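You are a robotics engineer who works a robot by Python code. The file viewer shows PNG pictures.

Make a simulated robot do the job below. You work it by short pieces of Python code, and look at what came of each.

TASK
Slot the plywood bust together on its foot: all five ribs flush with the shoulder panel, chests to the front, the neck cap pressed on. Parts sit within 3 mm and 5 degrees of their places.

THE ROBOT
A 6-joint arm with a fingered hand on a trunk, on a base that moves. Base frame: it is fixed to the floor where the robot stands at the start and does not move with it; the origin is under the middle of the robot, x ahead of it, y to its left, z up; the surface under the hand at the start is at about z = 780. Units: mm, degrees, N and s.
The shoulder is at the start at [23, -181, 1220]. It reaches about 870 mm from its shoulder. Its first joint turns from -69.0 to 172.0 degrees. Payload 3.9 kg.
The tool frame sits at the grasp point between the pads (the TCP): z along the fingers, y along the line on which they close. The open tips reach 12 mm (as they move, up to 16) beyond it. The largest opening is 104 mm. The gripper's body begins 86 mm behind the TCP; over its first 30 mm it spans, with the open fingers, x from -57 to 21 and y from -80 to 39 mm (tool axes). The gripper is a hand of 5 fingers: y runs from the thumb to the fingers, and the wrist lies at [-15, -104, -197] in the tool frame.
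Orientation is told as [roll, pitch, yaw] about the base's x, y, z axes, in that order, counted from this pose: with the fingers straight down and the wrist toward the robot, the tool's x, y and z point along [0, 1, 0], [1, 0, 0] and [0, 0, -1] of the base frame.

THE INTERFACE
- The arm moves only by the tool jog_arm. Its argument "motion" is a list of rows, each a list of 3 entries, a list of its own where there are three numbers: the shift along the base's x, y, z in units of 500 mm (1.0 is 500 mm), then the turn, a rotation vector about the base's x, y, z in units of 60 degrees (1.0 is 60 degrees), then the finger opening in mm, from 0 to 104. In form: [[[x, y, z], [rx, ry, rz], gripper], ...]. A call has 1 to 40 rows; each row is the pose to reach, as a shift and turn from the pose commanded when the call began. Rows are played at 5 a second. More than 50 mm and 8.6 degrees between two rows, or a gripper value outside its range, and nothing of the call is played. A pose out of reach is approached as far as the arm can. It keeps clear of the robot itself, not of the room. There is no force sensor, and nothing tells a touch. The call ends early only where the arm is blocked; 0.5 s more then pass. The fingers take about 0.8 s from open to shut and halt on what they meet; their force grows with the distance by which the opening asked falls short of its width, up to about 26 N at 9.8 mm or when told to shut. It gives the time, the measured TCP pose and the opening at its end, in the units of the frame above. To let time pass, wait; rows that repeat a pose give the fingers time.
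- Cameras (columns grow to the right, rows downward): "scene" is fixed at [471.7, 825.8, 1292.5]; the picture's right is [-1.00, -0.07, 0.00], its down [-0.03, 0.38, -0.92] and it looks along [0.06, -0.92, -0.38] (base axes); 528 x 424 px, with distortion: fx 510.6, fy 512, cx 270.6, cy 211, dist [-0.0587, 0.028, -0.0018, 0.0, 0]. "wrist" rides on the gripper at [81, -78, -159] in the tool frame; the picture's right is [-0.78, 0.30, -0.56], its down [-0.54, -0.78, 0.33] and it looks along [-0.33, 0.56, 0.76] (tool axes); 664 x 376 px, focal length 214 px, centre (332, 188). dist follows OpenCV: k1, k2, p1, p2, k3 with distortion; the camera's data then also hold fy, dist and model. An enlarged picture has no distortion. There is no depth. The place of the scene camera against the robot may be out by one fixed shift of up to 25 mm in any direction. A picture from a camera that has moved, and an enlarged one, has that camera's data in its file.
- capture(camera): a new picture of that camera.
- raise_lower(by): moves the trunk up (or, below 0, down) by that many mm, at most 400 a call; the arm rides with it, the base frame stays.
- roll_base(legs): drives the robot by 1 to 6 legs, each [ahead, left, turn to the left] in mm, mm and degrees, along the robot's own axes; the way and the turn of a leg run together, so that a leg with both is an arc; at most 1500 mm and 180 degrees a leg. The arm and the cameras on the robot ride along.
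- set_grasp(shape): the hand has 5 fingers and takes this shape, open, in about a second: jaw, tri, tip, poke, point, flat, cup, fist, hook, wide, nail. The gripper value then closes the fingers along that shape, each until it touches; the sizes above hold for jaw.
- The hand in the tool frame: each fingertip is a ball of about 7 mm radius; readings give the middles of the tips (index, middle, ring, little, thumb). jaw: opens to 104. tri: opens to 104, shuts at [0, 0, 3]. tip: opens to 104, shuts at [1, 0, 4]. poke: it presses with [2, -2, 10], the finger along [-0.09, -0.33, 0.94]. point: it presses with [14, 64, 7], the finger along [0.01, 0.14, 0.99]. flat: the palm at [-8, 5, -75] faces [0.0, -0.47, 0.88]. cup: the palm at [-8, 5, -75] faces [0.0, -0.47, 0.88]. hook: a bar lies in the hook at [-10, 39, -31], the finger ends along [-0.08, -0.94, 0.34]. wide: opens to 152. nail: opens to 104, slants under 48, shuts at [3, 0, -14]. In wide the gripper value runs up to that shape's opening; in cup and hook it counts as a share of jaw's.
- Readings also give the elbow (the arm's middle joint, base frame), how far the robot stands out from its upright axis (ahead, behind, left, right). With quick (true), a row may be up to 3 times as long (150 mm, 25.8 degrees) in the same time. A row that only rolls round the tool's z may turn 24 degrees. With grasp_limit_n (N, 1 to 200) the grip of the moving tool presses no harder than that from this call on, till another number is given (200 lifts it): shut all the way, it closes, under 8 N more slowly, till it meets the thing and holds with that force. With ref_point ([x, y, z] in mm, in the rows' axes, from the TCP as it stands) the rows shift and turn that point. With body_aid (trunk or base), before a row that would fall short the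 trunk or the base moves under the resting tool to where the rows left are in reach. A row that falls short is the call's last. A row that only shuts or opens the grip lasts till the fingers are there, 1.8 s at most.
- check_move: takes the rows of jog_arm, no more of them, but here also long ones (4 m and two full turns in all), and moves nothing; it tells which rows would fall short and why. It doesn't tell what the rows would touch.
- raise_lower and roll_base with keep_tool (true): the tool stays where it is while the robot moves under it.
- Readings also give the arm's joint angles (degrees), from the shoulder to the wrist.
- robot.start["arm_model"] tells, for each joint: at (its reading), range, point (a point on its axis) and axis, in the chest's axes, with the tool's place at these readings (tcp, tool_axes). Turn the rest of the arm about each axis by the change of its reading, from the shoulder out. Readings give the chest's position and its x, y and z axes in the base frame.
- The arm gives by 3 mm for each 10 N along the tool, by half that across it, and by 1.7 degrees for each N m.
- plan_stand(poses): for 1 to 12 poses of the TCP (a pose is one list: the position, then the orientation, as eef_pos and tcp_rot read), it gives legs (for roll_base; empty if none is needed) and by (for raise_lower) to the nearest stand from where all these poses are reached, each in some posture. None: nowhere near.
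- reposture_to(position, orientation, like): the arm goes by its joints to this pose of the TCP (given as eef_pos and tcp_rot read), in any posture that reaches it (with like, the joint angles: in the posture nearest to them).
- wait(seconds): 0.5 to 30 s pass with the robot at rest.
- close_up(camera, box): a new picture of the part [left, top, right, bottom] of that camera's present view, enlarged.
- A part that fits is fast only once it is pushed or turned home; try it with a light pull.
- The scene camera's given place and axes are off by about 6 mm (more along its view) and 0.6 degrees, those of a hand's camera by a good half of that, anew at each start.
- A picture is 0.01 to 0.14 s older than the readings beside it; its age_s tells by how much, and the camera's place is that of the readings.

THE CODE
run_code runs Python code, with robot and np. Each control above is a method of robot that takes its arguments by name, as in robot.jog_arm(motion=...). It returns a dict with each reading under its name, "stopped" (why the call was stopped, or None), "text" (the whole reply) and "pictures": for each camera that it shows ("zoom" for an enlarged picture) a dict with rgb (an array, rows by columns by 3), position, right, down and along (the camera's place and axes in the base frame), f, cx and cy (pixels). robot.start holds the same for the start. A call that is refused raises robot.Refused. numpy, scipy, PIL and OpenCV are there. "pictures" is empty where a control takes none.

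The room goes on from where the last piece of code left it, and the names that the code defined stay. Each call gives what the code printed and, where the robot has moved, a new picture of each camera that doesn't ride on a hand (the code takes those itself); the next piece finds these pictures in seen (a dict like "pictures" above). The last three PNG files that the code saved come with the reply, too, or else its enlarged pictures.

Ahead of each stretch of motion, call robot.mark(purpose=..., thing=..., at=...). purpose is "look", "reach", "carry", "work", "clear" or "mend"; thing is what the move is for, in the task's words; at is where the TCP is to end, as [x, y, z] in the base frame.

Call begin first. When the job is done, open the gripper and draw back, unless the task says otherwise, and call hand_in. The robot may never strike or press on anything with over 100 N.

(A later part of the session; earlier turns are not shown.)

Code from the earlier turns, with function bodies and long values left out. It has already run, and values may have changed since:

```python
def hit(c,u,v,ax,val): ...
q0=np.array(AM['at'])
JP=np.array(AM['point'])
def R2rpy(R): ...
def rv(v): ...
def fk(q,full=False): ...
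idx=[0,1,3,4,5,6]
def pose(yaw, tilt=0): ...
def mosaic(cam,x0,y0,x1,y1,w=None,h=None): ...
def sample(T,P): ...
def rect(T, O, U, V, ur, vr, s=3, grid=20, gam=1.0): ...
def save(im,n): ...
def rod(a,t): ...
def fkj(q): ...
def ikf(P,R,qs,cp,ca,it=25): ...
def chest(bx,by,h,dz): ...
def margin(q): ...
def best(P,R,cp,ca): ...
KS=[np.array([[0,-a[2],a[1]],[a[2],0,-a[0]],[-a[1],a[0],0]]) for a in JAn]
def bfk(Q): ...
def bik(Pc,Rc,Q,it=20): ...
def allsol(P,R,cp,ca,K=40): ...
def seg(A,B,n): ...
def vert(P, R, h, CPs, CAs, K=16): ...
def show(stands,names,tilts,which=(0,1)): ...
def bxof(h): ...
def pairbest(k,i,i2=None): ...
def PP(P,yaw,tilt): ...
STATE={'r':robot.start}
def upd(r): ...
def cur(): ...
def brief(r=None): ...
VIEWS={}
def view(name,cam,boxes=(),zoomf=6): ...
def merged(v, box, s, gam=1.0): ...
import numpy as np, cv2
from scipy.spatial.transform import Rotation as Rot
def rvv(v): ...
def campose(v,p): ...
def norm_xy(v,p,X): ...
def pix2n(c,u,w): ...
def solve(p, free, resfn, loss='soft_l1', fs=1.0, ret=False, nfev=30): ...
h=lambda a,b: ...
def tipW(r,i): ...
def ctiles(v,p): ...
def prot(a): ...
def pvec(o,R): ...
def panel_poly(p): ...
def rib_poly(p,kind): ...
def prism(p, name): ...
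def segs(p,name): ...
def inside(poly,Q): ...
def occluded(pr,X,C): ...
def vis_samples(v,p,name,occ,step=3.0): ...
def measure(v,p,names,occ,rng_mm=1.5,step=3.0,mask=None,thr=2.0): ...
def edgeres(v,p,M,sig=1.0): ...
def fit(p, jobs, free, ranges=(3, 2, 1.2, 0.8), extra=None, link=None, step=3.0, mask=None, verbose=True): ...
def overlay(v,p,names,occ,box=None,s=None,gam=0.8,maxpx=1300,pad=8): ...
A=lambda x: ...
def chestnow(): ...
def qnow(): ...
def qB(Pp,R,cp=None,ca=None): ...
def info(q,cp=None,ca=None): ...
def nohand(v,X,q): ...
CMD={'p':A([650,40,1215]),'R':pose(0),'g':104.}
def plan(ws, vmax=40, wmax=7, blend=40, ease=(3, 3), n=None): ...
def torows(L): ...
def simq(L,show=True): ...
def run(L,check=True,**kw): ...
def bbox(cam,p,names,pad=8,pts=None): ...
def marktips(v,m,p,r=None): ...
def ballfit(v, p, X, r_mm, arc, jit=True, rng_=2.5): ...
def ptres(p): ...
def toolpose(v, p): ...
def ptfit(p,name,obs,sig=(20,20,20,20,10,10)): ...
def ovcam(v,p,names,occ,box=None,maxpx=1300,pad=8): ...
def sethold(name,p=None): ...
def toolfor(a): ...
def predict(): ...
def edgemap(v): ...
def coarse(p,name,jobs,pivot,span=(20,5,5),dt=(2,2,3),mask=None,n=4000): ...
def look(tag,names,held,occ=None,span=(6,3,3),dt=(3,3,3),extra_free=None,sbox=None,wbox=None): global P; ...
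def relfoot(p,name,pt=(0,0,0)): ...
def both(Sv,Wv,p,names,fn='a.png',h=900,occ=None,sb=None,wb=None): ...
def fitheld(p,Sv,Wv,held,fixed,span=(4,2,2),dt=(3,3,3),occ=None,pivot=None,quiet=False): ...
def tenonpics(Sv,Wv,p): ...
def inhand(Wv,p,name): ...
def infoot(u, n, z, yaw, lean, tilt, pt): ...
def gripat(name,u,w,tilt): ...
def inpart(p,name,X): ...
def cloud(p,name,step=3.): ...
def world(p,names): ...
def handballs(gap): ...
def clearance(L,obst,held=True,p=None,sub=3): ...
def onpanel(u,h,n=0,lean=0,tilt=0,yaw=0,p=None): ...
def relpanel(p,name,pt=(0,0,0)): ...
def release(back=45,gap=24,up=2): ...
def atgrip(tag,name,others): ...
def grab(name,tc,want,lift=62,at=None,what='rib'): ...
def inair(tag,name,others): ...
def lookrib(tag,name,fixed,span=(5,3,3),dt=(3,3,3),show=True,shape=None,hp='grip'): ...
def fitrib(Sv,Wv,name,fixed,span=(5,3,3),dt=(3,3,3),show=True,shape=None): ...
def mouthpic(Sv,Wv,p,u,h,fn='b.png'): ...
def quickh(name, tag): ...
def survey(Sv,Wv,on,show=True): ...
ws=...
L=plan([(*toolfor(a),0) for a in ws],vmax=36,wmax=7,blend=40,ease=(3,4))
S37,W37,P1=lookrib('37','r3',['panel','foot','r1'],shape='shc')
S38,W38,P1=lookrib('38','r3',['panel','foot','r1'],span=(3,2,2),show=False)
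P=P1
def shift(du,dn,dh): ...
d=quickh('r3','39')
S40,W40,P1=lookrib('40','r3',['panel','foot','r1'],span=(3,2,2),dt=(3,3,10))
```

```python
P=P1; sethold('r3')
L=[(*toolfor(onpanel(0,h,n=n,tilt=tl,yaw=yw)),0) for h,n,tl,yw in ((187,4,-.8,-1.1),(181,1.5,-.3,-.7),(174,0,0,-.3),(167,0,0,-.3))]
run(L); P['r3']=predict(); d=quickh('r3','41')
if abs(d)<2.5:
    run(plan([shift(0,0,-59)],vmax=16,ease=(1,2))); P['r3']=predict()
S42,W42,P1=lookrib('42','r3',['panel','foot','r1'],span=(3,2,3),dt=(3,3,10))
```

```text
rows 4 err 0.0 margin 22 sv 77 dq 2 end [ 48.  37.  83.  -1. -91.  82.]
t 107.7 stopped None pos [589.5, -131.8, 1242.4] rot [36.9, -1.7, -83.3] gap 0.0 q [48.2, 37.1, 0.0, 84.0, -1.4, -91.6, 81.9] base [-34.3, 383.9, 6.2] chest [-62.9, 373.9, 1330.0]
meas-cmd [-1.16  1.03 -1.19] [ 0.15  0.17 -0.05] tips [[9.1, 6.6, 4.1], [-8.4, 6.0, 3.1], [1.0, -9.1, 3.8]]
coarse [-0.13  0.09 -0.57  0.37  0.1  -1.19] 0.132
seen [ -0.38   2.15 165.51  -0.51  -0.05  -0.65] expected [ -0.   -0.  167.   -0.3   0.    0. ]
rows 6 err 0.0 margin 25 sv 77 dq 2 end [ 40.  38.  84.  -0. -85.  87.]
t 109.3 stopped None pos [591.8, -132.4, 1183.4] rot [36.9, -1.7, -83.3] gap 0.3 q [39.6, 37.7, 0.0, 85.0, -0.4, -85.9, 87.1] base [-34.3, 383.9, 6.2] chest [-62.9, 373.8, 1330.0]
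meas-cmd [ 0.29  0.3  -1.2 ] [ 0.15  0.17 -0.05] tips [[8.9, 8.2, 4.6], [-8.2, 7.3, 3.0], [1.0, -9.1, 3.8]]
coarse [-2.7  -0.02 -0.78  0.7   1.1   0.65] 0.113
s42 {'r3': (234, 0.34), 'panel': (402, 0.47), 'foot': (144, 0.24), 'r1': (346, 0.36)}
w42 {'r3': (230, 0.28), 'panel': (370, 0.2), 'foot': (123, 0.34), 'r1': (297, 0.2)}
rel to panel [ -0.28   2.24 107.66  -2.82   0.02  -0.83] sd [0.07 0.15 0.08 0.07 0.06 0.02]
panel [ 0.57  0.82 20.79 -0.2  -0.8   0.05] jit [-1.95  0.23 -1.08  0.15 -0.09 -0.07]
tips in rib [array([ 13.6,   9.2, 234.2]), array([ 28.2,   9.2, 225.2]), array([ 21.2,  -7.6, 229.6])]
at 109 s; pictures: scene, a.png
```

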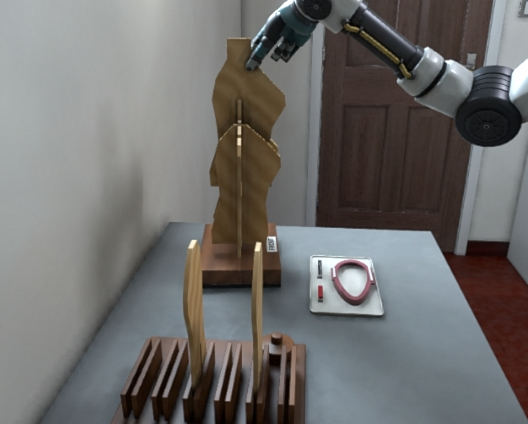

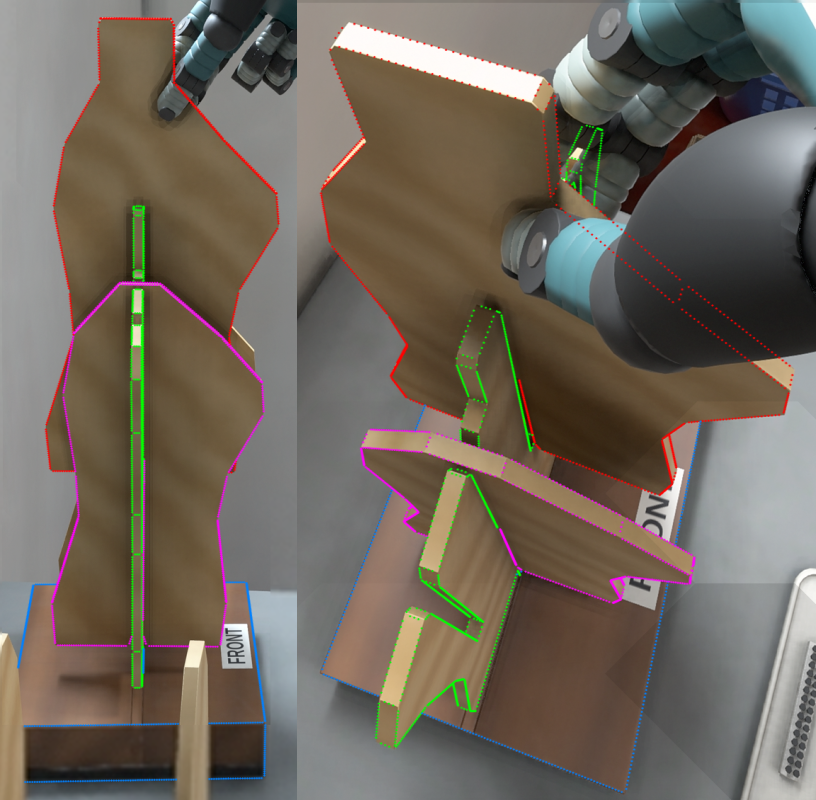

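```python
P=P1; sethold('r3')
L=[(*toolfor(onpanel(0,h,n=n,tilt=tl,yaw=yw)),0) for h,n,tl,yw in ((106,0.6,-.3,-1.8),(104,-.6,.1,-.8),(100,-.6,.1,-.3),(95,-.6,.1,0),(89,-.6,.1,0))]
run(L); P['r3']=predict(); d=quickh('r3','43')
if abs(d)<2.5:
    L=plan([(*toolfor(onpanel(0,48,n=0)),0)],vmax=16,ease=(1,1)); run(L)
    P['r3']=predict()
S44,W44,P1=lookrib('44','r3',['panel','foot','r1'],span=(4,2,2),dt=(3,3,10))
```

```text
rows 5 err 0.0 margin 31 sv 78 dq 2 end [ 35.  40.  86.   3. -81.  88.]
t 110.8 stopped None pos [588.8, -133.3, 1164.1] rot [38.1, -1.5, -80.3] gap 0.4 q [34.9, 40.1, 0.0, 86.8, 3.8, -81.9, 88.5] base [-34.3, 383.9, 6.2] chest [-62.6, 375.5, 1330.3]
meas-cmd [-2.2   0.18 -1.49] [ 0.45 -0.04  0.18] tips [[8.5, 6.9, 4.1], [-8.2, 7.3, 3.0], [0.3, -8.3, 3.1]]
coarse [ 0.21  0.2   0.18 -1.78 -0.17 -0.23] 0.116
seen [-0.71  0.44 88.82  0.23 -0.02  0.28] expected [-0.  -0.6 89.   0.   0.   0.1]
rows 4 err 0.0 margin 35 sv 79 dq 2 end [ 31.  39.  84.   2. -76.  91.]
t 112.0 stopped None pos [590.2, -134.9, 1124.8] rot [37.8, -1.5, -80.3] gap 0.1 q [30.6, 39.3, 0.0, 85.1, 2.7, -76.7, 91.0] base [-34.3, 383.9, 6.2] chest [-62.6, 375.6, 1330.2]
meas-cmd [-1.23 -1.52  0.17] [0.41 0.16 0.17] tips [[8.5, 6.9, 4.1], [-8.2, 7.0, 4.1], [0.3, -8.3, 3.1]]
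coarse [ 0.81  0.09  0.11 -0.25 -0.5   0.73] 0.134
s44 {'r3': (281, 0.37), 'panel': (401, 0.41), 'foot': (150, 0.23), 'r1': (339, 0.4)}
w44 {'r3': (184, 0.32), 'panel': (358, 0.16), 'foot': (105, 0.42), 'r1': (257, 0.21)}
rel to panel [-0.58 -0.24 48.59  1.01  0.08  0.11] sd [0.06 0.13 0.08 0.08 0.07 0.02]
panel [ 0.62  0.84 20.82 -0.19 -0.88  0.11] jit [-1.88 -0.46 -0.7   0.19 -0.05 -0.06]
tips in rib [array([ 15.6,   9.8, 235.4]), array([ 28.9,  10.5, 225.4]), array([ 23.2,  -5.1, 231. ])]
at 112 s; pictures: scene, a.png
```

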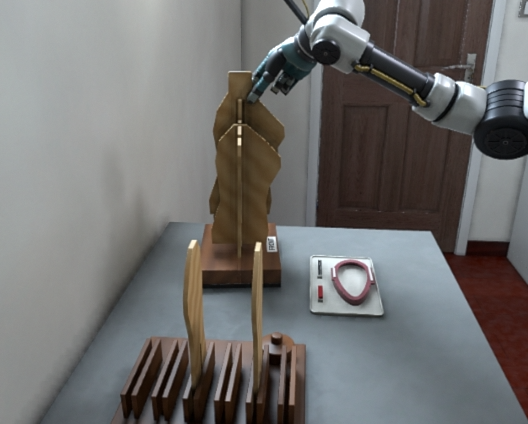

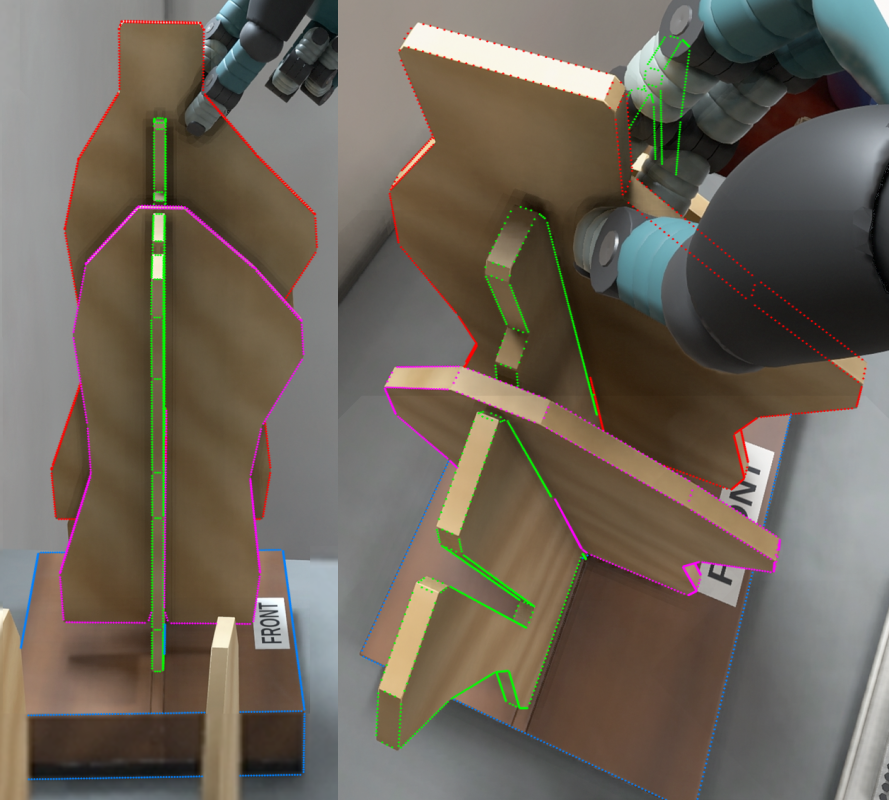

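```python
P=P1; sethold('r3')
L=plan([(*toolfor(onpanel(-0.2,-3,n=0,yaw=0.3)),0)],vmax=14,ease=(1,3)); clearance(L,['panel','r1','r5'],held=False); run(L)
P['r3']=onpanel(0,0)
S45,W45,P1=lookrib('45','r3',['panel','foot','r1','r5'],span=(4,1,1),dt=(2,2,6))
P=P1
p0=CMD['p']+[0,0,2];Rg=CMD['R'].copy()
L=[(p0,Rg,10),(p0,Rg,20),(p0,Rg,20)]+[(p0-Rg[:,2]*d,Rg,20) for d in (6,18,36,60)]
clearance(L[1:],['panel','r1','r5'],held=False)
```

```text
{('hand', 'panel'): (2.4, 4), ('hand', 'r1'): (12.6, 5), ('hand', 'r5'): (3.9, 5)}
rows 6 err 0.0 margin 40 sv 84 dq 2 end [ 27.  37.  80.  -1. -69.  94.]
t 113.4 stopped None pos [591.1, -131.5, 1076.6] rot [37.8, -2.1, -81.2] gap 0.1 q [27.0, 36.6, 0.0, 81.6, -1.4, -70.8, 94.2] base [-34.2, 383.9, 6.2] chest [-63.1, 375.8, 1330.3]
meas-cmd [-1.32  1.42  3.51] [-0.26 -0.06 -0.03] tips [[9.2, 7.6, 4.0], [-8.2, 7.0, 4.1], [0.3, -8.3, 3.1]]
coarse [-0.19 -0.01  0.    0.33  0.39 -0.22] 0.087
s45 {'r3': (301, 0.29), 'panel': (400, 0.38), 'foot': (146, 0.24), 'r1': (351, 0.62), 'r5': (2, 0.35)}
w45 {'r3': (116, 0.42), 'panel': (372, 0.17), 'foot': (70, 0.25), 'r1': (203, 0.24)}
rel to panel [ 0.44 -0.33 -0.23 -0.15 -0.03 -0.01] sd [0.07 0.29 0.09 0.12 0.09 0.02]
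panel [ 0.67  0.81 20.84 -0.16 -0.91  0.15] jit [-2.63 -0.14  0.1   0.15  0.09  0.32]
tips in rib [array([ 15.5,   7.8, 237.3]), array([ 29.3,   8.2, 226.8]), array([ 23.8,  -7.6, 232.2])]
{('hand', 'panel'): (2.0, 0), ('hand', 'r1'): (7.8, 0), ('hand', 'r5'): (1.6, 1)}
at 113 s; pictures: scene, a.png
```

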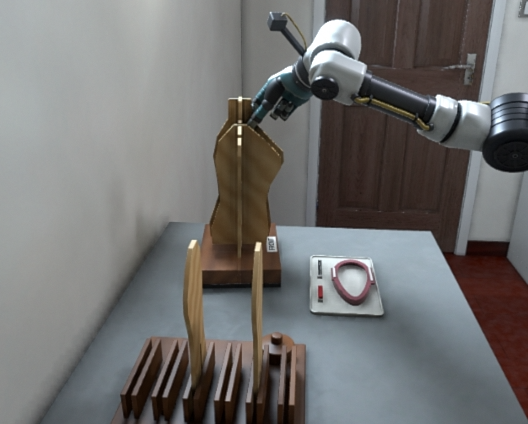

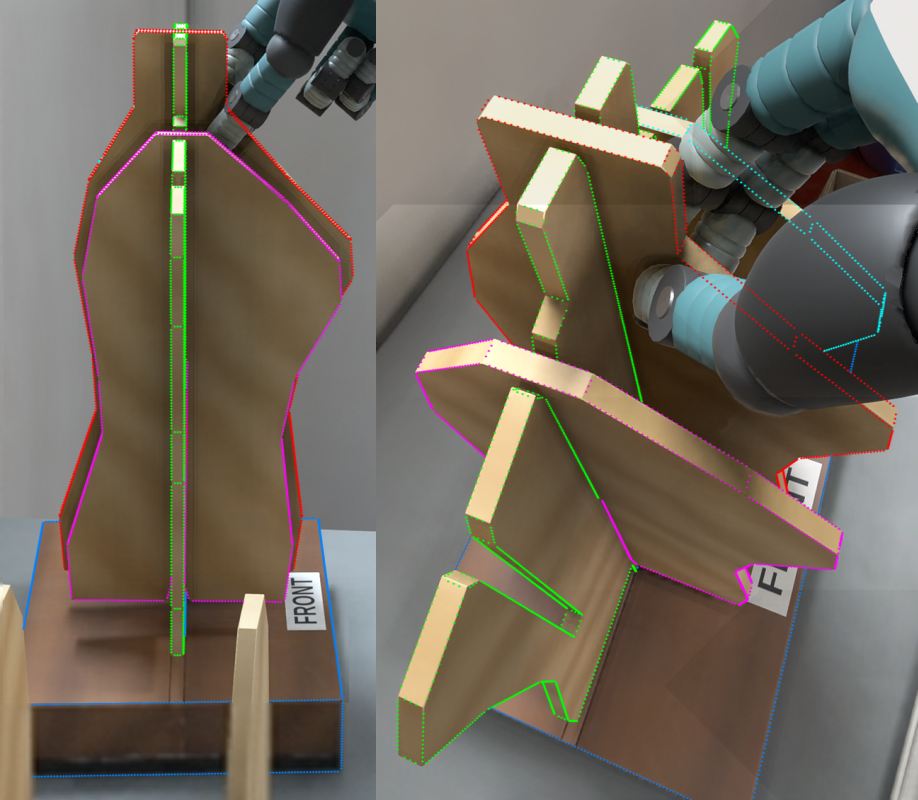

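```python
def chest2(bx,by,h,z=1330):
    s=(z-1220.8)/(1330-1220.8); Rz=rv([0,0,h])
    return Rz@A([-16.9+(-29.4+16.9)*s,-3.1-1.9*s,0])+[bx,by,z], Rz@rv([0,2.76*(1-s),0])
print(P['sho'].round(0).tolist())
def outer_tool(a,u,w,tilt):
    R=prot(a); return a[:3]+R@[u,0,w], R@prot([0,0,0,-90,0,0])@pose(0,tilt)
Wd=world(P,['panel','r1','r3','r5'])
for slot in (72,-72):
  for tilt in (-20,-30,-40,-50):
    for (u,w) in ((22,205),(28,195),(32,185)):
        o=[]
        for hh in (0,10,20):
            tp,tR=outer_tool(onpanel(slot,hh),u,w,tilt); tp=tp+tR[:,1]*2
            for gap in (0,18):
                B=handballs(gap); Bw=B[:,:3]@tR.T+tp
                o.append(min((round(float((T.query(Bw)[0]-B[:,3]).min())),n) for n,T in Wd.items()))
        print(slot,tilt,(u,w),o)
```

```text
[[38.0, 0.0], [40.0, 32.0], [35.0, 89.0], [38.0, 120.0], [53.0, 160.0], [52.0, 180.0], [33.0, 208.0], [11.0, 226.0], [-13.0, 226.0], [-28.0, 208.0], [-33.0, 169.0], [-28.0, 120.0], [-26.0, 89.0], [-38.0, 31.0], [-35.0, 0.0]]
72 -20 (22, 205) [(3, 'panel'), (-1, 'r1'), (2, 'panel'), (1, 'r1'), (3, 'panel'), (3, 'panel')]
72 -20 (28, 195) [(2, 'r1'), (-3, 'r1'), (5, 'r1'), (1, 'r1'), (7, 'r1'), (2, 'r1')]
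72 -20 (32, 185) [(0, 'r1'), (-3, 'r1'), (3, 'r1'), (-2, 'r1'), (6, 'r1'), (1, 'r1')]
72 -30 (22, 205) [(3, 'panel'), (-1, 'r1'), (3, 'panel'), (1, 'r1'), (3, 'panel'), (4, 'panel')]
72 -30 (28, 195) [(2, 'r1'), (-2, 'r1'), (5, 'r1'), (1, 'r1'), (7, 'r1'), (3, 'r1')]
72 -30 (32, 185) [(1, 'r1'), (-3, 'r1'), (3, 'r1'), (-1, 'r1'), (6, 'r1'), (1, 'r1')]
72 -40 (22, 205) [(3, 'panel'), (-1, 'r1'), (3, 'panel'), (1, 'r1'), (4, 'panel'), (5, 'panel')]
72 -40 (28, 195) [(2, 'r1'), (-2, 'r1'), (5, 'r1'), (1, 'r1'), (7, 'r1'), (3, 'r1')]
72 -40 (32, 185) [(1, 'r1'), (-3, 'r1'), (3, 'r1'), (-1, 'r1'), (6, 'r1'), (1, 'r1')]
72 -50 (22, 205) [(3, 'r1'), (-1, 'r1'), (4, 'panel'), (1, 'r1'), (5, 'panel'), (4, 'r1')]
72 -50 (28, 195) [(2, 'r1'), (-3, 'r1'), (5, 'r1'), (1, 'r1'), (7, 'r1'), (2, 'r1')]
72 -50 (32, 185) [(1, 'r1'), (-3, 'r1'), (3, 'r1'), (-2, 'r1'), (6, 'r1'), (1, 'r1')]
-72 -20 (22, 205) [(-6, 'r5'), (-7, 'r5'), (-5, 'r5'), (-6, 'r5'), (-1, 'r5'), (-5, 'r5')]
-72 -20 (28, 195) [(-7, 'r5'), (-8, 'r5'), (-5, 'r5'), (-6, 'r5'), (-2, 'r5'), (-6, 'r5')]
-72 -20 (32, 185) [(-8, 'r5'), (-8, 'r5'), (-7, 'r5'), (-7, 'r5'), (-5, 'r5'), (-6, 'r5')]
-72 -30 (22, 205) [(-5, 'r5'), (-7, 'r5'), (-3, 'r5'), (-6, 'r5'), (0, 'r5'), (-3, 'r5')]
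-72 -30 (28, 195) [(-7, 'r5'), (-8, 'r5'), (-5, 'r5'), (-6, 'r5'), (-1, 'r5'), (-6, 'r5')]
-72 -30 (32, 185) [(-6, 'r5'), (-7, 'r5'), (-5, 'r5'), (-6, 'r5'), (-4, 'r5'), (-6, 'r5')]
-72 -40 (22, 205) [(-5, 'r5'), (-7, 'r5'), (-1, 'r5'), (-6, 'r5'), (1, 'r5'), (-2, 'r5')]
-72 -40 (28, 195) [(-6, 'r5'), (-6, 'r5'), (-4, 'r5'), (-6, 'r5'), (0, 'r5'), (-5, 'r5')]
-72 -40 (32, 185) [(-8, 'r5'), (-8, 'r5'), (-5, 'r5'), (-6, 'r5'), (-2, 'r5'), (-6, 'r5')]
-72 -50 (22, 205) [(-5, 'r5'), (-7, 'r5'), (-1, 'r5'), (-6, 'r5'), (2, 'r5'), (-1, 'r5')]
-72 -50 (28, 195) [(-6, 'r5'), (-7, 'r5'), (-4, 'r5'), (-7, 'r5'), (0, 'r5'), (-4, 'r5')]
-72 -50 (32, 185) [(-7, 'r5'), (-7, 'r5'), (-5, 'r5'), (-7, 'r5'), (-1, 'r5'), (-6, 'r5')]
at 113 s; pictures: none, as the robot has not moved
```

```python
def okB(X): return np.where((X[3]<0)&(X[0][...,5]<0)&(X[0][...,1]<95),X[2],-1)
stands=[(round(bxof(h))-8,by,h) for by in range(100,501,25) for h in (0,6,12,18,24,30,36)]
stands=[(-34.3,383.9,6.2)]+stands
CPs=np.array([chest2(*s)[0] for s in stands]);CAs=np.array([chest2(*s)[1] for s in stands])
SC={}
for tilt in (-25,-35,-45):
    for nm,a,hh in (('r2',P['r2'],65),('r4',P['r4'],65),('near',onpanel(72,0),240),('far',onpanel(-72,10),230)):
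        tp,tR=outer_tool(a,22,206,tilt); X=vert(tp,tR,hh,CPs,CAs,24); SC[tilt,nm]=okB(X).max(1)
    print('tilt',tilt,'here',{nm:round(SC[tilt,nm][0]) for nm in ('r2','r4','near','far')})
    for grp in (('r2',),('r4',),('near',),('far',),('r2','near'),('r4','near'),('r2','r4'),('r4','far'),('near','far')):
        s=np.min([SC[tilt,n] for n in grp],0); o=np.argsort(-s)[:3]; print('   ',grp,[(stands[i],round(s[i])) for i in o])
```

```text
tilt -25 here {'r2': -1, 'r4': 4, 'near': -1, 'far': -1}
    ('r2',) [((-30, 500, 12), 21), ((-39, 450, 18), 20), ((-39, 475, 18), 19)]
    ('r4',) [((-39, 475, 18), 27), ((-39, 500, 18), 27), ((-45, 400, 24), 25)]
    ('near',) [((-45, 200, 24), 10), ((-45, 175, 24), 10), ((-49, 100, 30), 10)]
    ('far',) [((-45, 100, 24), 4), ((-45, 125, 24), 3), ((-45, 150, 24), 0)]
    ('r2', 'near') [((-45, 275, 24), 5), ((-45, 300, 24), 3), ((-45, 250, 24), 2)]
    ('r4', 'near') [((-45, 225, 24), 8), ((-45, 250, 24), 8), ((-45, 200, 24), 7)]
    ('r2', 'r4') [((-30, 500, 12), 21), ((-39, 450, 18), 20), ((-39, 475, 18), 19)]
    ('r4', 'far') [((-45, 150, 24), 0), ((-34.3, 383.9, 6.2), -1), ((-20, 100, 6), -1)]
    ('near', 'far') [((-45, 100, 24), 4), ((-45, 125, 24), 3), ((-45, 150, 24), 0)]
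tilt -35 here {'r2': -1, 'r4': 2, 'near': 1, 'far': -1}
    ('r2',) [((-39, 500, 18), 23), ((-39, 475, 18), 21), ((-45, 425, 24), 21)]
    ('r4',) [((-39, 500, 18), 28), ((-45, 450, 24), 27), ((-45, 475, 24), 27)]
    ('near',) [((-45, 100, 24), 21), ((-39, 225, 18), 18), ((-39, 200, 18), 18)]
    ('far',) [((-39, 100, 18), 14), ((-39, 125, 18), 13), ((-39, 150, 18), 11)]
    ('r2', 'near') [((-39, 375, 18), 4), ((-45, 400, 24), 4), ((-39, 350, 18), 3)]
    ('r4', 'near') [((-39, 325, 18), 8), ((-39, 350, 18), 8), ((-39, 300, 18), 6)]
    ('r2', 'r4') [((-39, 500, 18), 23), ((-39, 475, 18), 21), ((-45, 425, 24), 21)]
    ('r4', 'far') [((-45, 225, 24), 7), ((-45, 200, 24), 6), ((-45, 175, 24), 3)]
    ('near', 'far') [((-39, 125, 18), 13), ((-39, 100, 18), 11), ((-39, 150, 18), 11)]
tilt -45 here {'r2': -1, 'r4': 1, 'near': 10, 'far': -1}
    ('r2',) [((-45, 475, 24), 24), ((-45, 500, 24), 23), ((-45, 450, 24), 22)]
    ('r4',) [((-45, 500, 24), 30), ((-45, 475, 24), 30), ((-49, 400, 30), 27)]
    ('near',) [((-30, 225, 12), 26), ((-39, 100, 18), 25), ((-30, 200, 12), 25)]
    ('far',) [((-30, 100, 12), 23), ((-30, 125, 12), 22), ((-30, 150, 12), 21)]
    ('r2', 'near') [((-39, 425, 18), 11), ((-39, 400, 18), 7), ((-39, 375, 18), 5)]
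    ('r4', 'near') [((-39, 400, 18), 11), ((-39, 425, 18), 11), ((-39, 375, 18), 9)]
    ('r2', 'r4') [((-45, 475, 24), 24), ((-45, 500, 24), 23), ((-45, 450, 24), 22)]
    ('r4', 'far') [((-45, 275, 24), 6), ((-39, 275, 18), 4), ((-39, 250, 18), 2)]
    ('near', 'far') [((-30, 150, 12), 21), ((-30, 175, 12), 19), ((-30, 125, 12), 19)]
at 113 s; pictures: none, as the robot has not moved
```

```python
print('seam',[hit(VIEWS['w1']['full'],u/2,v/2,2,780).round(0) for u,v in ((0,118),(258,44))])
for st in ((-40,425,19),(-42,440,20),(-40,410,19),(-44,425,22)):
    cp,ca=chest2(*st); print(st)
    for nm,a,hs in (('r2',P['r2'],(0,65)),('r4',P['r4'],(0,65)),('near',onpanel(72,0),(0,240))):
        for hh in hs:
            tp,tR=outer_tool(a,22,206,-45); print('  ',nm,hh,info(qB(tp+[0,0,hh],tR,cp,ca),cp,ca))
def simpath(ws,cp,ca,q,n=8):
    out=[]
    for a,b in zip(ws[:-1],ws[1:]):
        for pp,RR in seg(a,b,n):
            qn,e=ikf(pp,RR,q,cp,ca); out.append((e,margin(qn),np.linalg.svd(bfk(qn[None])[2][0],compute_uv=False)[-1],np.abs(qn-q).max())); q=qn
    o=A(out); print('err',o[:,0].max().round(1),'margin',o[:,1].min().round(),'sv',o[:,2].min().round(),'dq',o[:,3].max().round(),q.round()); return q
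cp,ca=chest2(-40,425,19)
w=[outer_tool(a,22,206,-45) for a in (P['r2']+[0,0,62,0,0,0],[545,190,960,92,0,0],[575,70,1060,135,0,0],onpanel(76,245),onpanel(72,0))]
simpath(w,cp,ca,qB(*w[0],cp,ca))
```

```text
seam [array([556., 665., 780.]), array([809., 667., 780.])]
(-40, 425, 19)
   r2 0 [ 22. -10.  84. -58. -79.   1.] m13 sv100 elb[ 153.  360. 1042.]
   r2 65 [ 27. -11.  90. -58. -85.  -7.] m12 sv107 elb[ 174.  373. 1057.]
   r4 0 [ 35.  -5.  64. -54. -74.   8.] m18 sv86 elb[ 223.  352. 1080.]
   r4 65 [ 39.  -5.  70. -53. -81.   0.] m18 sv94 elb[ 237.  360. 1095.]
   near 0 [  24.   69.   47.  114.  -79. -137.] m35 sv25 elb[ 199.  -13. 1238.]
   near 240 [  62.   71.   53.   92. -103. -113.] m12 sv22 elb[ 233.   -4. 1309.]
(-42, 440, 20)
   r2 0 [ 21.  -7.  86. -55. -80.   1.] m16 sv101 elb[ 155.  360. 1037.]
   r2 65 [ 27.  -8.  92. -55. -86.  -8.] m15 sv107 elb[ 178.  372. 1052.]
   r4 0 [ 34.  -2.  66. -52. -75.   7.] m21 sv88 elb[ 224.  355. 1075.]
   r4 65 [ 38.  -2.  72. -50. -81.  -1.] m21 sv96 elb[ 239.  362. 1090.]
   near 0 [  31.   68.   38.  108.  -84. -141.] m31 sv17 elb[ 219.   14. 1243.]
   near 240 [  71.   69.   45.   83. -108. -118.] m7 sv17 elb[ 248.   22. 1323.]
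(-40, 410, 19)
   r2 0 [ 23. -12.  83. -60. -78.   2.] m11 sv99 elb[ 153.  355. 1046.]
   r2 65 [ 28. -13.  88. -60. -85.  -6.] m10 sv107 elb[ 173.  369. 1061.]
   r4 0 [ 36.  -6.  62. -56. -74.   9.] m17 sv85 elb[ 224.  346. 1085.]
   r4 65 [ 40.  -7.  68. -54. -81.   1.] m16 sv93 elb[ 237.  354. 1100.]
   near 0 [  17.   71.   54.  119.  -74. -135.] m37 sv29 elb[ 187.  -36. 1240.]
   near 240 [  55.   74.   59.   99.  -99. -109.] m16 sv24 elb[ 219.  -29. 1304.]
(-44, 425, 22)
   r2 0 [ 22.  -7.  86. -56. -81.   2.] m16 sv102 elb[ 158.  349. 1037.]
   r2 65 [ 27.  -7.  92. -55. -88.  -6.] m16 sv109 elb[ 180.  362. 1052.]
   r4 0 [ 34.  -2.  66. -52. -76.   8.] m21 sv89 elb[ 226.  346. 1075.]
   r4 65 [ 38.  -2.  72. -50. -83.   0.] m21 sv96 elb[ 241.  354. 1090.]
   near 0 [  15.   74.   46.  123.  -76. -140.] m32 sv22 elb[ 201.  -16. 1254.]
   near 240 [  55.   77.   53.   99. -100. -113.] m15 sv17 elb[ 224.  -11. 1316.]
err 118.3 margin 11.0 sv 1.0 dq 40.0 [  24.   69.    0.   47.  114.  -79. -137.]
at 113 s; pictures: none, as the robot has not moved
```

```python
def selfclear(Q):
    # clearance of elbow and forearm from the trunk's box, chest axes
    n=len(Q);R=np.tile(np.eye(3),(n,1,1));t=np.zeros((n,3));pts={}
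    for i in idx:
        pts[i]=R@JP[i]+t; a=np.radians(Q[:,i]-q0[i])[:,None,None]
        Ri=np.eye(3)+np.sin(a)*KS[i]+(1-np.cos(a))*(KS[i]@KS[i]); t=np.einsum('nij,nj->ni',R,JP[i]-Ri@JP[i])+t; R=R@Ri
    d=[]
    for X,r in ((pts[3],62),(pts[4],48),((pts[3]+pts[1])/2,45)):
        e=np.maximum(np.c_[X[:,0]-(190-40),np.abs(X[:,1])-(145-40)],0); hx=np.maximum(np.linalg.norm(e,axis=1)-40,0); vz=np.maximum(X[:,2]+225,0)
        d.append(np.hypot(hx,vz)-r)
    return np.min(d,0)
print('past poses',selfclear(A([[15,15,0,112,36,-80,29],[-2.8,49,0,97,11,-59,101],[21,31,0,72,2,-54,84]])))
stands=[(round(bxof(h))-8,by,h,z) for by in range(125,476,25) for h in (6,12,18,24,30) for z in (1220,1275,1330)]
CPs=np.array([chest2(*s)[0] for s in stands]);CAs=np.array([chest2(*s)[1] for s in stands])
def okB(X):
    sc=selfclear(X[0].reshape(-1,7)).reshape(X[2].shape)
    return np.where((X[3]<0)&(X[0][...,5]<0)&(X[0][...,1]<95)&(sc>5),X[2],-1)
SC={}
for tilt in (-35,-45,-55):
    for nm,a,hh in (('r2',P['r2'],65),('r4',P['r4'],65),('near',onpanel(72,0),240),('far',onpanel(-72,10),230)):
        tp,tR=outer_tool(a,22,206,tilt); X=vert(tp,tR,hh,CPs,CAs,24); SC[tilt,nm]=okB(X).max(1)
    print('tilt',tilt)
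    for grp in (('r2',),('r4',),('near',),('far',),('r2','near'),('r4','near'),('r2','r4'),('r4','far'),('near','far')):
        s=np.min([SC[tilt,n] for n in grp],0); o=np.argsort(-s)[:3]; print('   ',grp,[(stands[i],round(s[i])) for i in o])
```

```text
past poses [ 56.83 151.69 109.51]
tilt -35
    ('r2',) [((-45, 475, 24, 1330), 19), ((-49, 425, 30, 1330), 16), ((-49, 450, 30, 1330), 14)]
    ('r4',) [((-45, 450, 24, 1330), 27), ((-45, 475, 24, 1330), 27), ((-45, 425, 24, 1330), 26)]
    ('near',) [((-39, 225, 18, 1330), 18), ((-39, 200, 18, 1330), 18), ((-39, 250, 18, 1330), 18)]
    ('far',) [((-39, 125, 18, 1330), 13), ((-39, 150, 18, 1330), 11), ((-39, 175, 18, 1330), 9)]
    ('r2', 'near') [((-20, 125, 6, 1220), -1), ((-20, 125, 6, 1275), -1), ((-20, 125, 6, 1330), -1)]
    ('r4', 'near') [((-39, 325, 18, 1330), 8), ((-39, 350, 18, 1330), 8), ((-39, 300, 18, 1330), 6)]
    ('r2', 'r4') [((-45, 475, 24, 1330), 19), ((-49, 425, 30, 1330), 16), ((-49, 450, 30, 1330), 14)]
    ('r4', 'far') [((-45, 225, 24, 1330), 7), ((-45, 200, 24, 1330), 6), ((-45, 175, 24, 1330), 3)]
    ('near', 'far') [((-39, 125, 18, 1330), 13), ((-39, 150, 18, 1330), 11), ((-39, 175, 18, 1330), 9)]
tilt -45
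    ('r2',) [((-49, 450, 30, 1330), 19), ((-49, 475, 30, 1330), 18), ((-45, 450, 24, 1220), 13)]
    ('r4',) [((-45, 475, 24, 1330), 30), ((-49, 400, 30, 1330), 27), ((-49, 425, 30, 1330), 27)]
    ('near',) [((-30, 225, 12, 1330), 26), ((-30, 200, 12, 1330), 25), ((-39, 125, 18, 1330), 25)]
    ('far',) [((-30, 125, 12, 1330), 22), ((-30, 150, 12, 1330), 21), ((-30, 175, 12, 1330), 19)]
    ('r2', 'near') [((-20, 125, 6, 1220), -1), ((-20, 125, 6, 1275), -1), ((-20, 125, 6, 1330), -1)]
    ('r4', 'near') [((-39, 400, 18, 1330), 11), ((-39, 425, 18, 1330), 11), ((-39, 375, 18, 1330), 9)]
    ('r2', 'r4') [((-49, 450, 30, 1330), 19), ((-49, 475, 30, 1330), 18), ((-45, 450, 24, 1220), 13)]
    ('r4', 'far') [((-45, 275, 24, 1330), 6), ((-39, 275, 18, 1330), 4), ((-39, 250, 18, 1330), 2)]
    ('near', 'far') [((-30, 150, 12, 1330), 21), ((-30, 175, 12, 1330), 19), ((-30, 125, 12, 1330), 19)]
tilt -55
    ('r2',) [((-49, 475, 30, 1330), 23), ((-49, 450, 30, 1275), 18), ((-49, 475, 30, 1275), 17)]
    ('r4',) [((-49, 450, 30, 1330), 30), ((-49, 475, 30, 1330), 30), ((-49, 425, 30, 1330), 29)]
    ('near',) [((-20, 225, 6, 1330), 33), ((-20, 200, 6, 1330), 31), ((-20, 250, 6, 1330), 31)]
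    ('far',) [((-20, 125, 6, 1330), 31), ((-20, 150, 6, 1330), 30), ((-20, 175, 6, 1330), 28)]
    ('r2', 'near') [((-20, 125, 6, 1220), -1), ((-20, 125, 6, 1275), -1), ((-20, 125, 6, 1330), -1)]
    ('r4', 'near') [((-30, 450, 12, 1330), 9), ((-39, 450, 18, 1330), 9), ((-30, 425, 12, 1330), 9)]
    ('r2', 'r4') [((-49, 475, 30, 1330), 23), ((-49, 450, 30, 1275), 18), ((-49, 475, 30, 1275), 17)]
    ('r4', 'far') [((-39, 300, 18, 1330), 5), ((-39, 300, 18, 1275), 4), ((-39, 275, 18, 1330), 3)]
    ('near', 'far') [((-20, 175, 6, 1330), 28), ((-20, 150, 6, 1330), 27), ((-20, 200, 6, 1330), 26)]
at 113 s; pictures: none, as the robot has not moved
```

```python
def relcheck(st,ws,label=''):
    cp,ca=chest2(*st); c0,a0=chest2(*STATE['r']['robot x, y, heading']); M=a0@ca.T
    L=[(c0+M@(A(p)-cp),M@R,26.) for p,R in ws]
    t=robot.check_move(motion=torows(L))['text']; print(label,st,t.split('fingertips')[0].replace('\n',' | ')[:600])
def jointline(qa,qb,cp,ca,n):
    out=[]
    for s in np.linspace(0,1,n+1)[1:]:
        p_,r_=fk(qa*(1-s)+qb*s); out.append((ca@p_+cp,ca@r_))
    return out
for st in ((-40,420,19),(-44,425,23),(-49,430,28)):
    cp,ca=chest2(*st)
    for tilt in (-45,):
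      for nm in ('r2','r4'):
        tp,tR=outer_tool(P[nm],22,206,tilt); q=qB(tp+[0,0,65],tR,cp,ca)
        relcheck(st,jointline(qnow(),q,cp,ca,12)+[(tp+[0,0,30],tR),(tp,tR)],nm+str(tilt)+' sc%.0f'%selfclear(qB(tp,tR,cp,ca)[None])[0])
```

```text
r2-45 sc-59 (-40, 420, 19) would fall short: row 13, 14 (row 13: the arm would meet the robot's body; short by 34.0 mm and 0.0 degrees; another posture of the arm reaches the last pose; with body_aid the robot looks for a place from which the rows are in reach) | 
r4-45 sc12 (-40, 420, 19) every row is in reach | 
r2-45 sc-47 (-44, 425, 23) every row is in reach | 
r4-45 sc18 (-44, 425, 23) every row is in reach | 
r2-45 sc-16 (-49, 430, 28) every row is in reach | 
r4-45 sc34 (-49, 430, 28) every row is in reach |
at 113 s; pictures: scene
```

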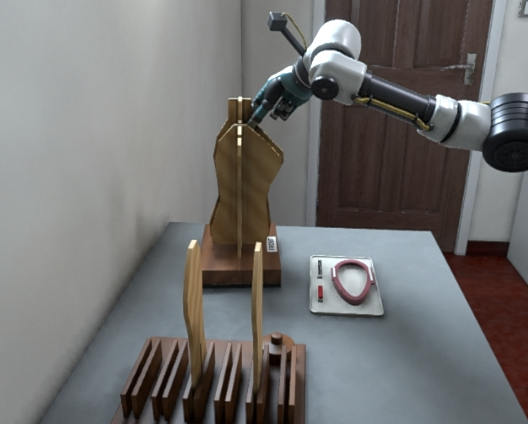

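```python
stA=(-39,395,18); cp,ca=chest2(*stA)
tp,tR=outer_tool(P['r4'],22,206,-45); hold_o=tR.T@(P['r4'][:3]-tp); hold_R=tR.T@prot(P['r4'])
qa=qB(tp+[0,0,62],tR,cp,ca); print(info(qB(tp,tR,cp,ca),cp,ca))
t2,R2_=outer_tool(onpanel(72,240),22,206,-45); qb=qB(t2,R2_,cp,ca); print(info(qa,cp,ca)); print(info(qb,cp,ca)); print(info(qB(t2-[0,0,240],R2_,cp,ca),cp,ca))
for p_,r_ in jointline(qa,qb,cp,ca,8): print(pvec(p_+r_@hold_o,r_@hold_R).round(0))
for w in ([[622,274,852,90.5,0,0],[640,200,930,108,0,0],[640,80,1020,140,0,0],[620,-10,1085,175,0,0],onpanel(72,240)],
          [[622,274,852,90.5,0,0],[625,200,930,100,0,0],[620,80,1020,130,0,0],[615,-10,1085,170,0,0],onpanel(72,240)],
          [[622,274,852,90.5,0,0],[640,220,930,120,0,0],[640,100,1020,155,0,0],[620,0,1085,180,0,0],onpanel(72,240)]):
    simpath([outer_tool(A(a),22,206,-45) for a in w],cp,ca,qa)
relcheck(stA,jointline(qnow(),qa,cp,ca,12)+[(tp,tR)],'pick')
```

```text
[ 38.  -9.  59. -58. -74.  11.] m14 sv82 elb[ 224.  342. 1092.]
[ 41. -10.  65. -57. -80.   3.] m13 sv89 elb[ 235.  350. 1105.]
[  49.   75.   65.  104.  -94. -106.] m21 sv26 elb[ 204.  -54. 1300.]
[  13.   72.   60.  121.  -70. -132.] m40 sv32 elb[ 172.  -60. 1242.]
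[597. 210. 826.  97.  11.  -4.]
[578. 150. 820. 107.  19. -10.]
[565.  93. 830. 120.  22. -17.]
[561.  41. 853. 134.  20. -23.]
[564.  -3. 887. 148.  14. -24.]
[575. -37. 934. 161.   8. -21.]
[591. -55. 997. 174.   2. -12.]
[ 605.  -56. 1082. -173.    0.    1.]
err 9.5 margin 15.0 sv 0.0 dq 17.0 [  49.   75.    0.   65.  104.  -94. -106.]
err 49.5 margin 14.0 sv 0.0 dq 29.0 [  49.   75.    0.   65.  104.  -94. -106.]
err 0.0 margin 14.0 sv 11.0 dq 11.0 [  49.   75.    0.   65.  104.  -94. -106.]
pick (-39, 395, 18) every row is in reach |
at 113 s; pictures: scene
```

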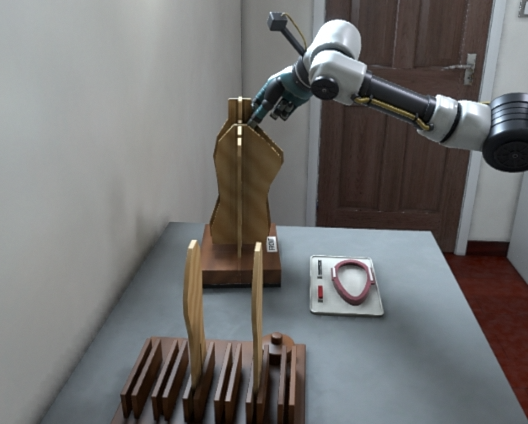

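```python
p0=CMD['p']+[0,0,3]-CMD['R'][:,1]*1.0;Rg=CMD['R'].copy()
robot.mark(purpose='clear',thing='centre rib',at=[float(x) for x in p0-Rg[:,2]*60])
L=[(p0,Rg,9),(p0,Rg,18),(p0,Rg,18)]+[(p0-Rg[:,2]*d,Rg,18) for d in (6,18,36)]
C_=dict(CMD); CMD.update(p=L[-1][0],R=Rg,g=18)
L+=plan([(p0-Rg[:,2]*75,Rg,20),([535,35,1135],pose(-30,8),26)],vmax=40,wmax=8,blend=30,ease=(0,3)); CMD.update(C_)
clearance(L[1:],['panel','r1','r5','r3'],held=False)
run(L)
S46=view('s46','scene',[bbox('scene',P,['r1','r3','panel'],6)]); W46=view('w46','wrist',[bbox('wrist',P,['r1','r3','r5','panel','foot'],6)]); W46['hp']='grip'
P1=survey(S46,W46,['r1','r3','r5'])
```

```text
{('hand', 'panel'): (2.2, 1), ('hand', 'r1'): (8.2, 0), ('hand', 'r5'): (3.2, 0), ('hand', 'r3'): (-3.6, 0)}
rows 16 err 0.0 margin 12 sv 59 dq 9 end [  35.   29.  104.   14. -103.   37.]
t 118.0 stopped None pos [535.1, 36.5, 1135.6] rot [8.2, 0.2, -30.3] gap 22.9 q [35.6, 27.7, 0.0, 104.0, 12.7, -104.3, 37.0] base [-34.3, 383.9, 6.2] chest [-62.1, 376.2, 1330.1]
meas-cmd [0.1 1.5 0.6] [ 0.27  0.07 -0.3 ] tips [[8.9, 20.2, 4.3], [-9.2, 20.2, 4.2], [0.5, -20.1, 2.6]]
s46 {'panel': (373, 1.02), 'foot': (131, 0.22), 'r1': (372, 0.46), 'r3': (312, 0.27), 'r5': (18, 0.13)}
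w46 {'panel': (162, 0.19), 'foot': (155, 0.23), 'r1': (44, 0.47)}
panel [ 0.79  0.82 20.88  0.   -0.97  0.14]
r1 [35.81 -0.83 -0.35  0.49  0.45  0.44] sd yaw 0.25
r3 [ 0.11 -0.35 -0.69 -1.92 -0.41  0.01] sd yaw 0.41
r5 [-36.56  -0.35  -0.37  -0.65  -0.1   -0.03] sd yaw 2.3
at 118 s; pictures: scene, a.png
```

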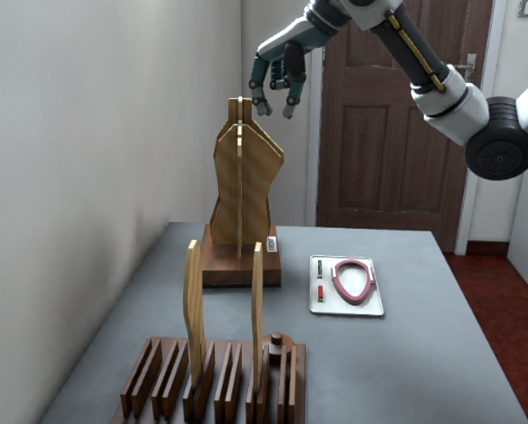

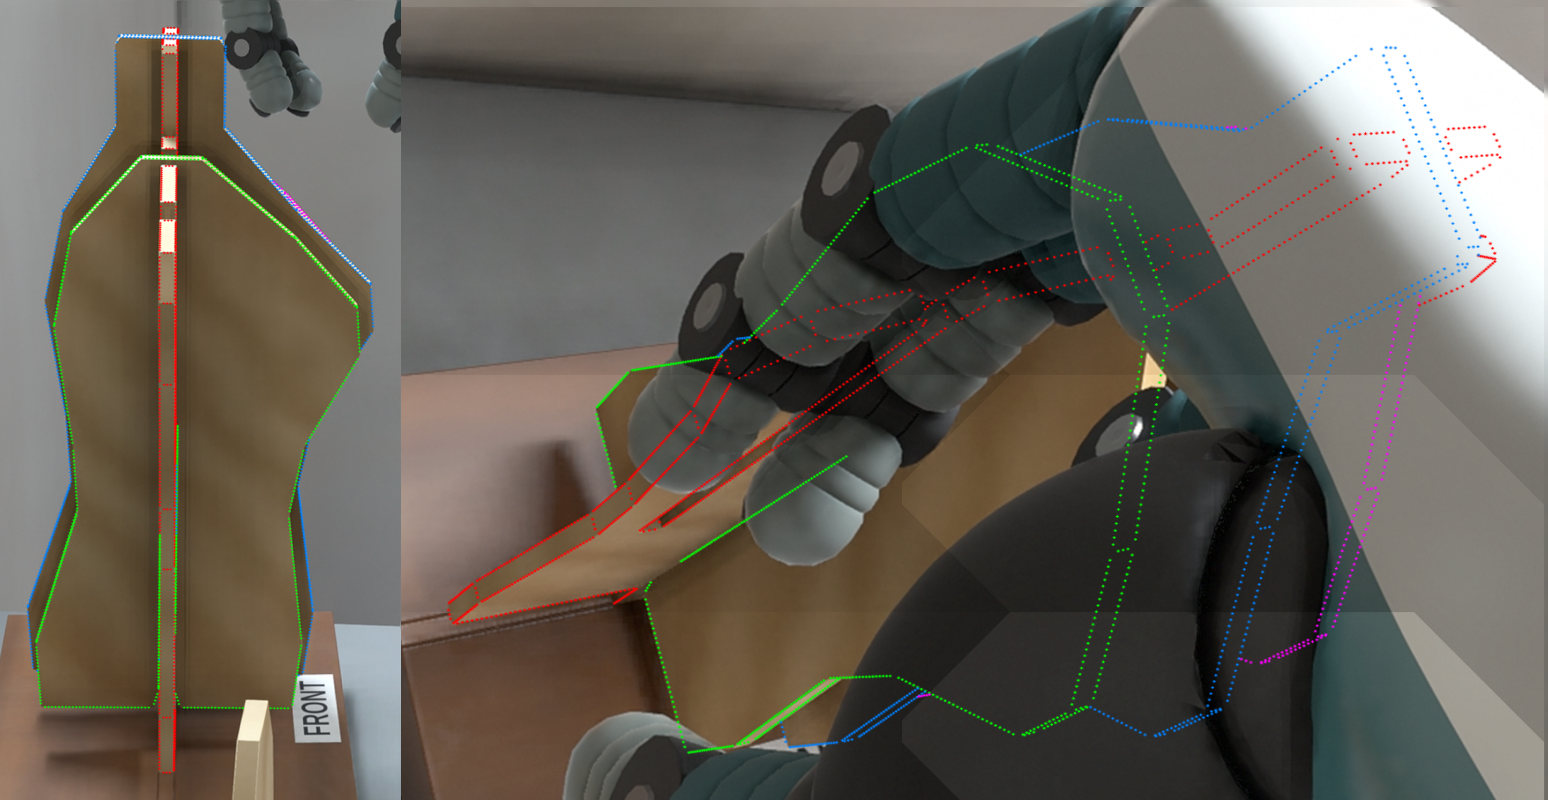

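```python
def baseto(x,y,h,**kw):
    b=A(STATE['r']['robot x, y, heading']); dh=h-b[2]; m=b[2]+dh/2; d=rv([0,0,-m])[:2,:2]@(A([x,y])-b[:2])
    if abs(dh)>1e-3: d=d*np.radians(dh/2)/np.sin(np.radians(dh/2))
    print('leg',d,dh)
    r=upd(robot.roll_base(legs=[[float(d[0]),float(d[1]),float(dh)]],**kw)); brief()
    if r['stopped']: print(r['text'])
    b2=A(r['robot x, y, heading']); Rz=rv([0,0,b2[2]-b[2]])
    if not kw.get('keep_tool'):
        CMD.update(p=Rz@(CMD['p']-[b[0],b[1],0])+[b2[0],b2[1],0],R=Rz@CMD['R'])
    Pm,Rm=cur(); print('meas-cmd',Pm-CMD['p'],np.degrees(Rot.from_matrix(Rm@CMD['R'].T).as_rotvec()))
for n in ('r1','r3','r5','panel'): P[n]=P1[n]
g,Rgr=outer_tool(P['r4'],23,206,-45); print(g,R2rpy(Rgr))
robot.mark(purpose='reach',thing='outer rib',at=[float(x) for x in g])
baseto(*stA)
L=plan([([612,290,1110],pose(-4,-30),26),(g-Rgr[:,2]*50,Rgr,26),(g,Rgr,26)],vmax=42,wmax=8,blend=30)
simq(L); print(robot.check_move(motion=torows(L))['text'].split('fingertips')[0]); clearance(L,['r2','r4'],held=False)
```

```text
[619.17 297.13 996.42] [-45.08  -0.11   0.52]
leg [-2.27 11.86] 11.8
t 119.7 stopped None pos [589.8, 169.9, 1135.2] rot [8.1, 0.3, -18.5] gap 22.9 q [35.7, 27.7, 0.0, 103.9, 12.7, -104.2, 36.9] base [-40.4, 391.6, 17.8] chest [-65.8, 382.7, 1330.3]
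meas-cmd [2.37 5.6  0.2 ] [ 0.19  0.25 -0.1 ]
rows 12 err 0.0 margin 11 sv 72 dq 11 end [ 38.  -9.  58. -58. -74.  11.]
every row is in reach

{('hand', 'r4'): (8.8, 11)}
at 120 s; pictures: scene
```

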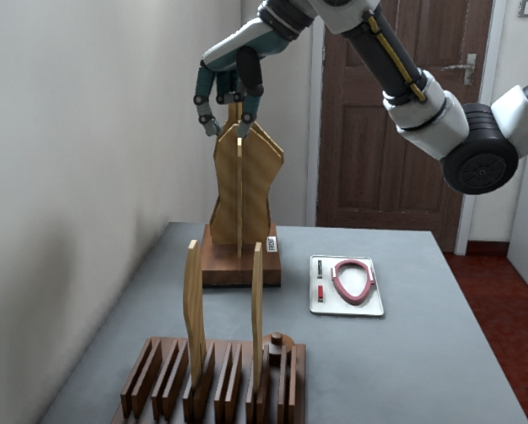

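```python
CMD['p']=cur()[0]-[0.1,1.0,0.4]
L=plan([([612,290,1110],pose(-4,-30),26),(g-Rgr[:,2]*50,Rgr,26),(g,Rgr,26)],vmax=42,wmax=8,blend=30)
run(L)
W47,P1,tc=atgrip('47','r4',['r2'])
S47=view('s47','scene',[(150,180,250,290)]); save(marktips(S47,merged(S47,(150,180,250,290),7,.7),P),'b.png')
```

```text
rows 12 err 0.0 margin 11 sv 74 dq 11 end [ 38.  -9.  58. -58. -74.  11.]
t 122.4 stopped None pos [619.0, 296.7, 997.5] rot [-44.8, 0.1, 0.5] gap 22.9 q [38.2, -9.3, 0.0, 59.2, -58.3, -74.4, 10.1] base [-40.4, 391.6, 17.8] chest [-66.1, 383.9, 1329.8]
meas-cmd [-0.17 -0.43  1.08] [ 0.28  0.22 -0.02] tips [[8.9, 20.2, 4.3], [-9.2, 20.2, 4.2], [0.5, -20.1, 2.6]]
w47 {'r4': (175, 0.2), 'r2': (146, 0.4)}
jit [ 0.37  0.38  1.76 -0.04 -0.17 -0.04]
tcp in rib [ 22.84  -0.25 209.21] [array([ 26.11, -20.45, 199.88]), array([ 13.33, -20.44, 212.7 ]), array([ 21.39,  19.85, 207.03])]
at 122 s; pictures: scene, a.png, b.png
```

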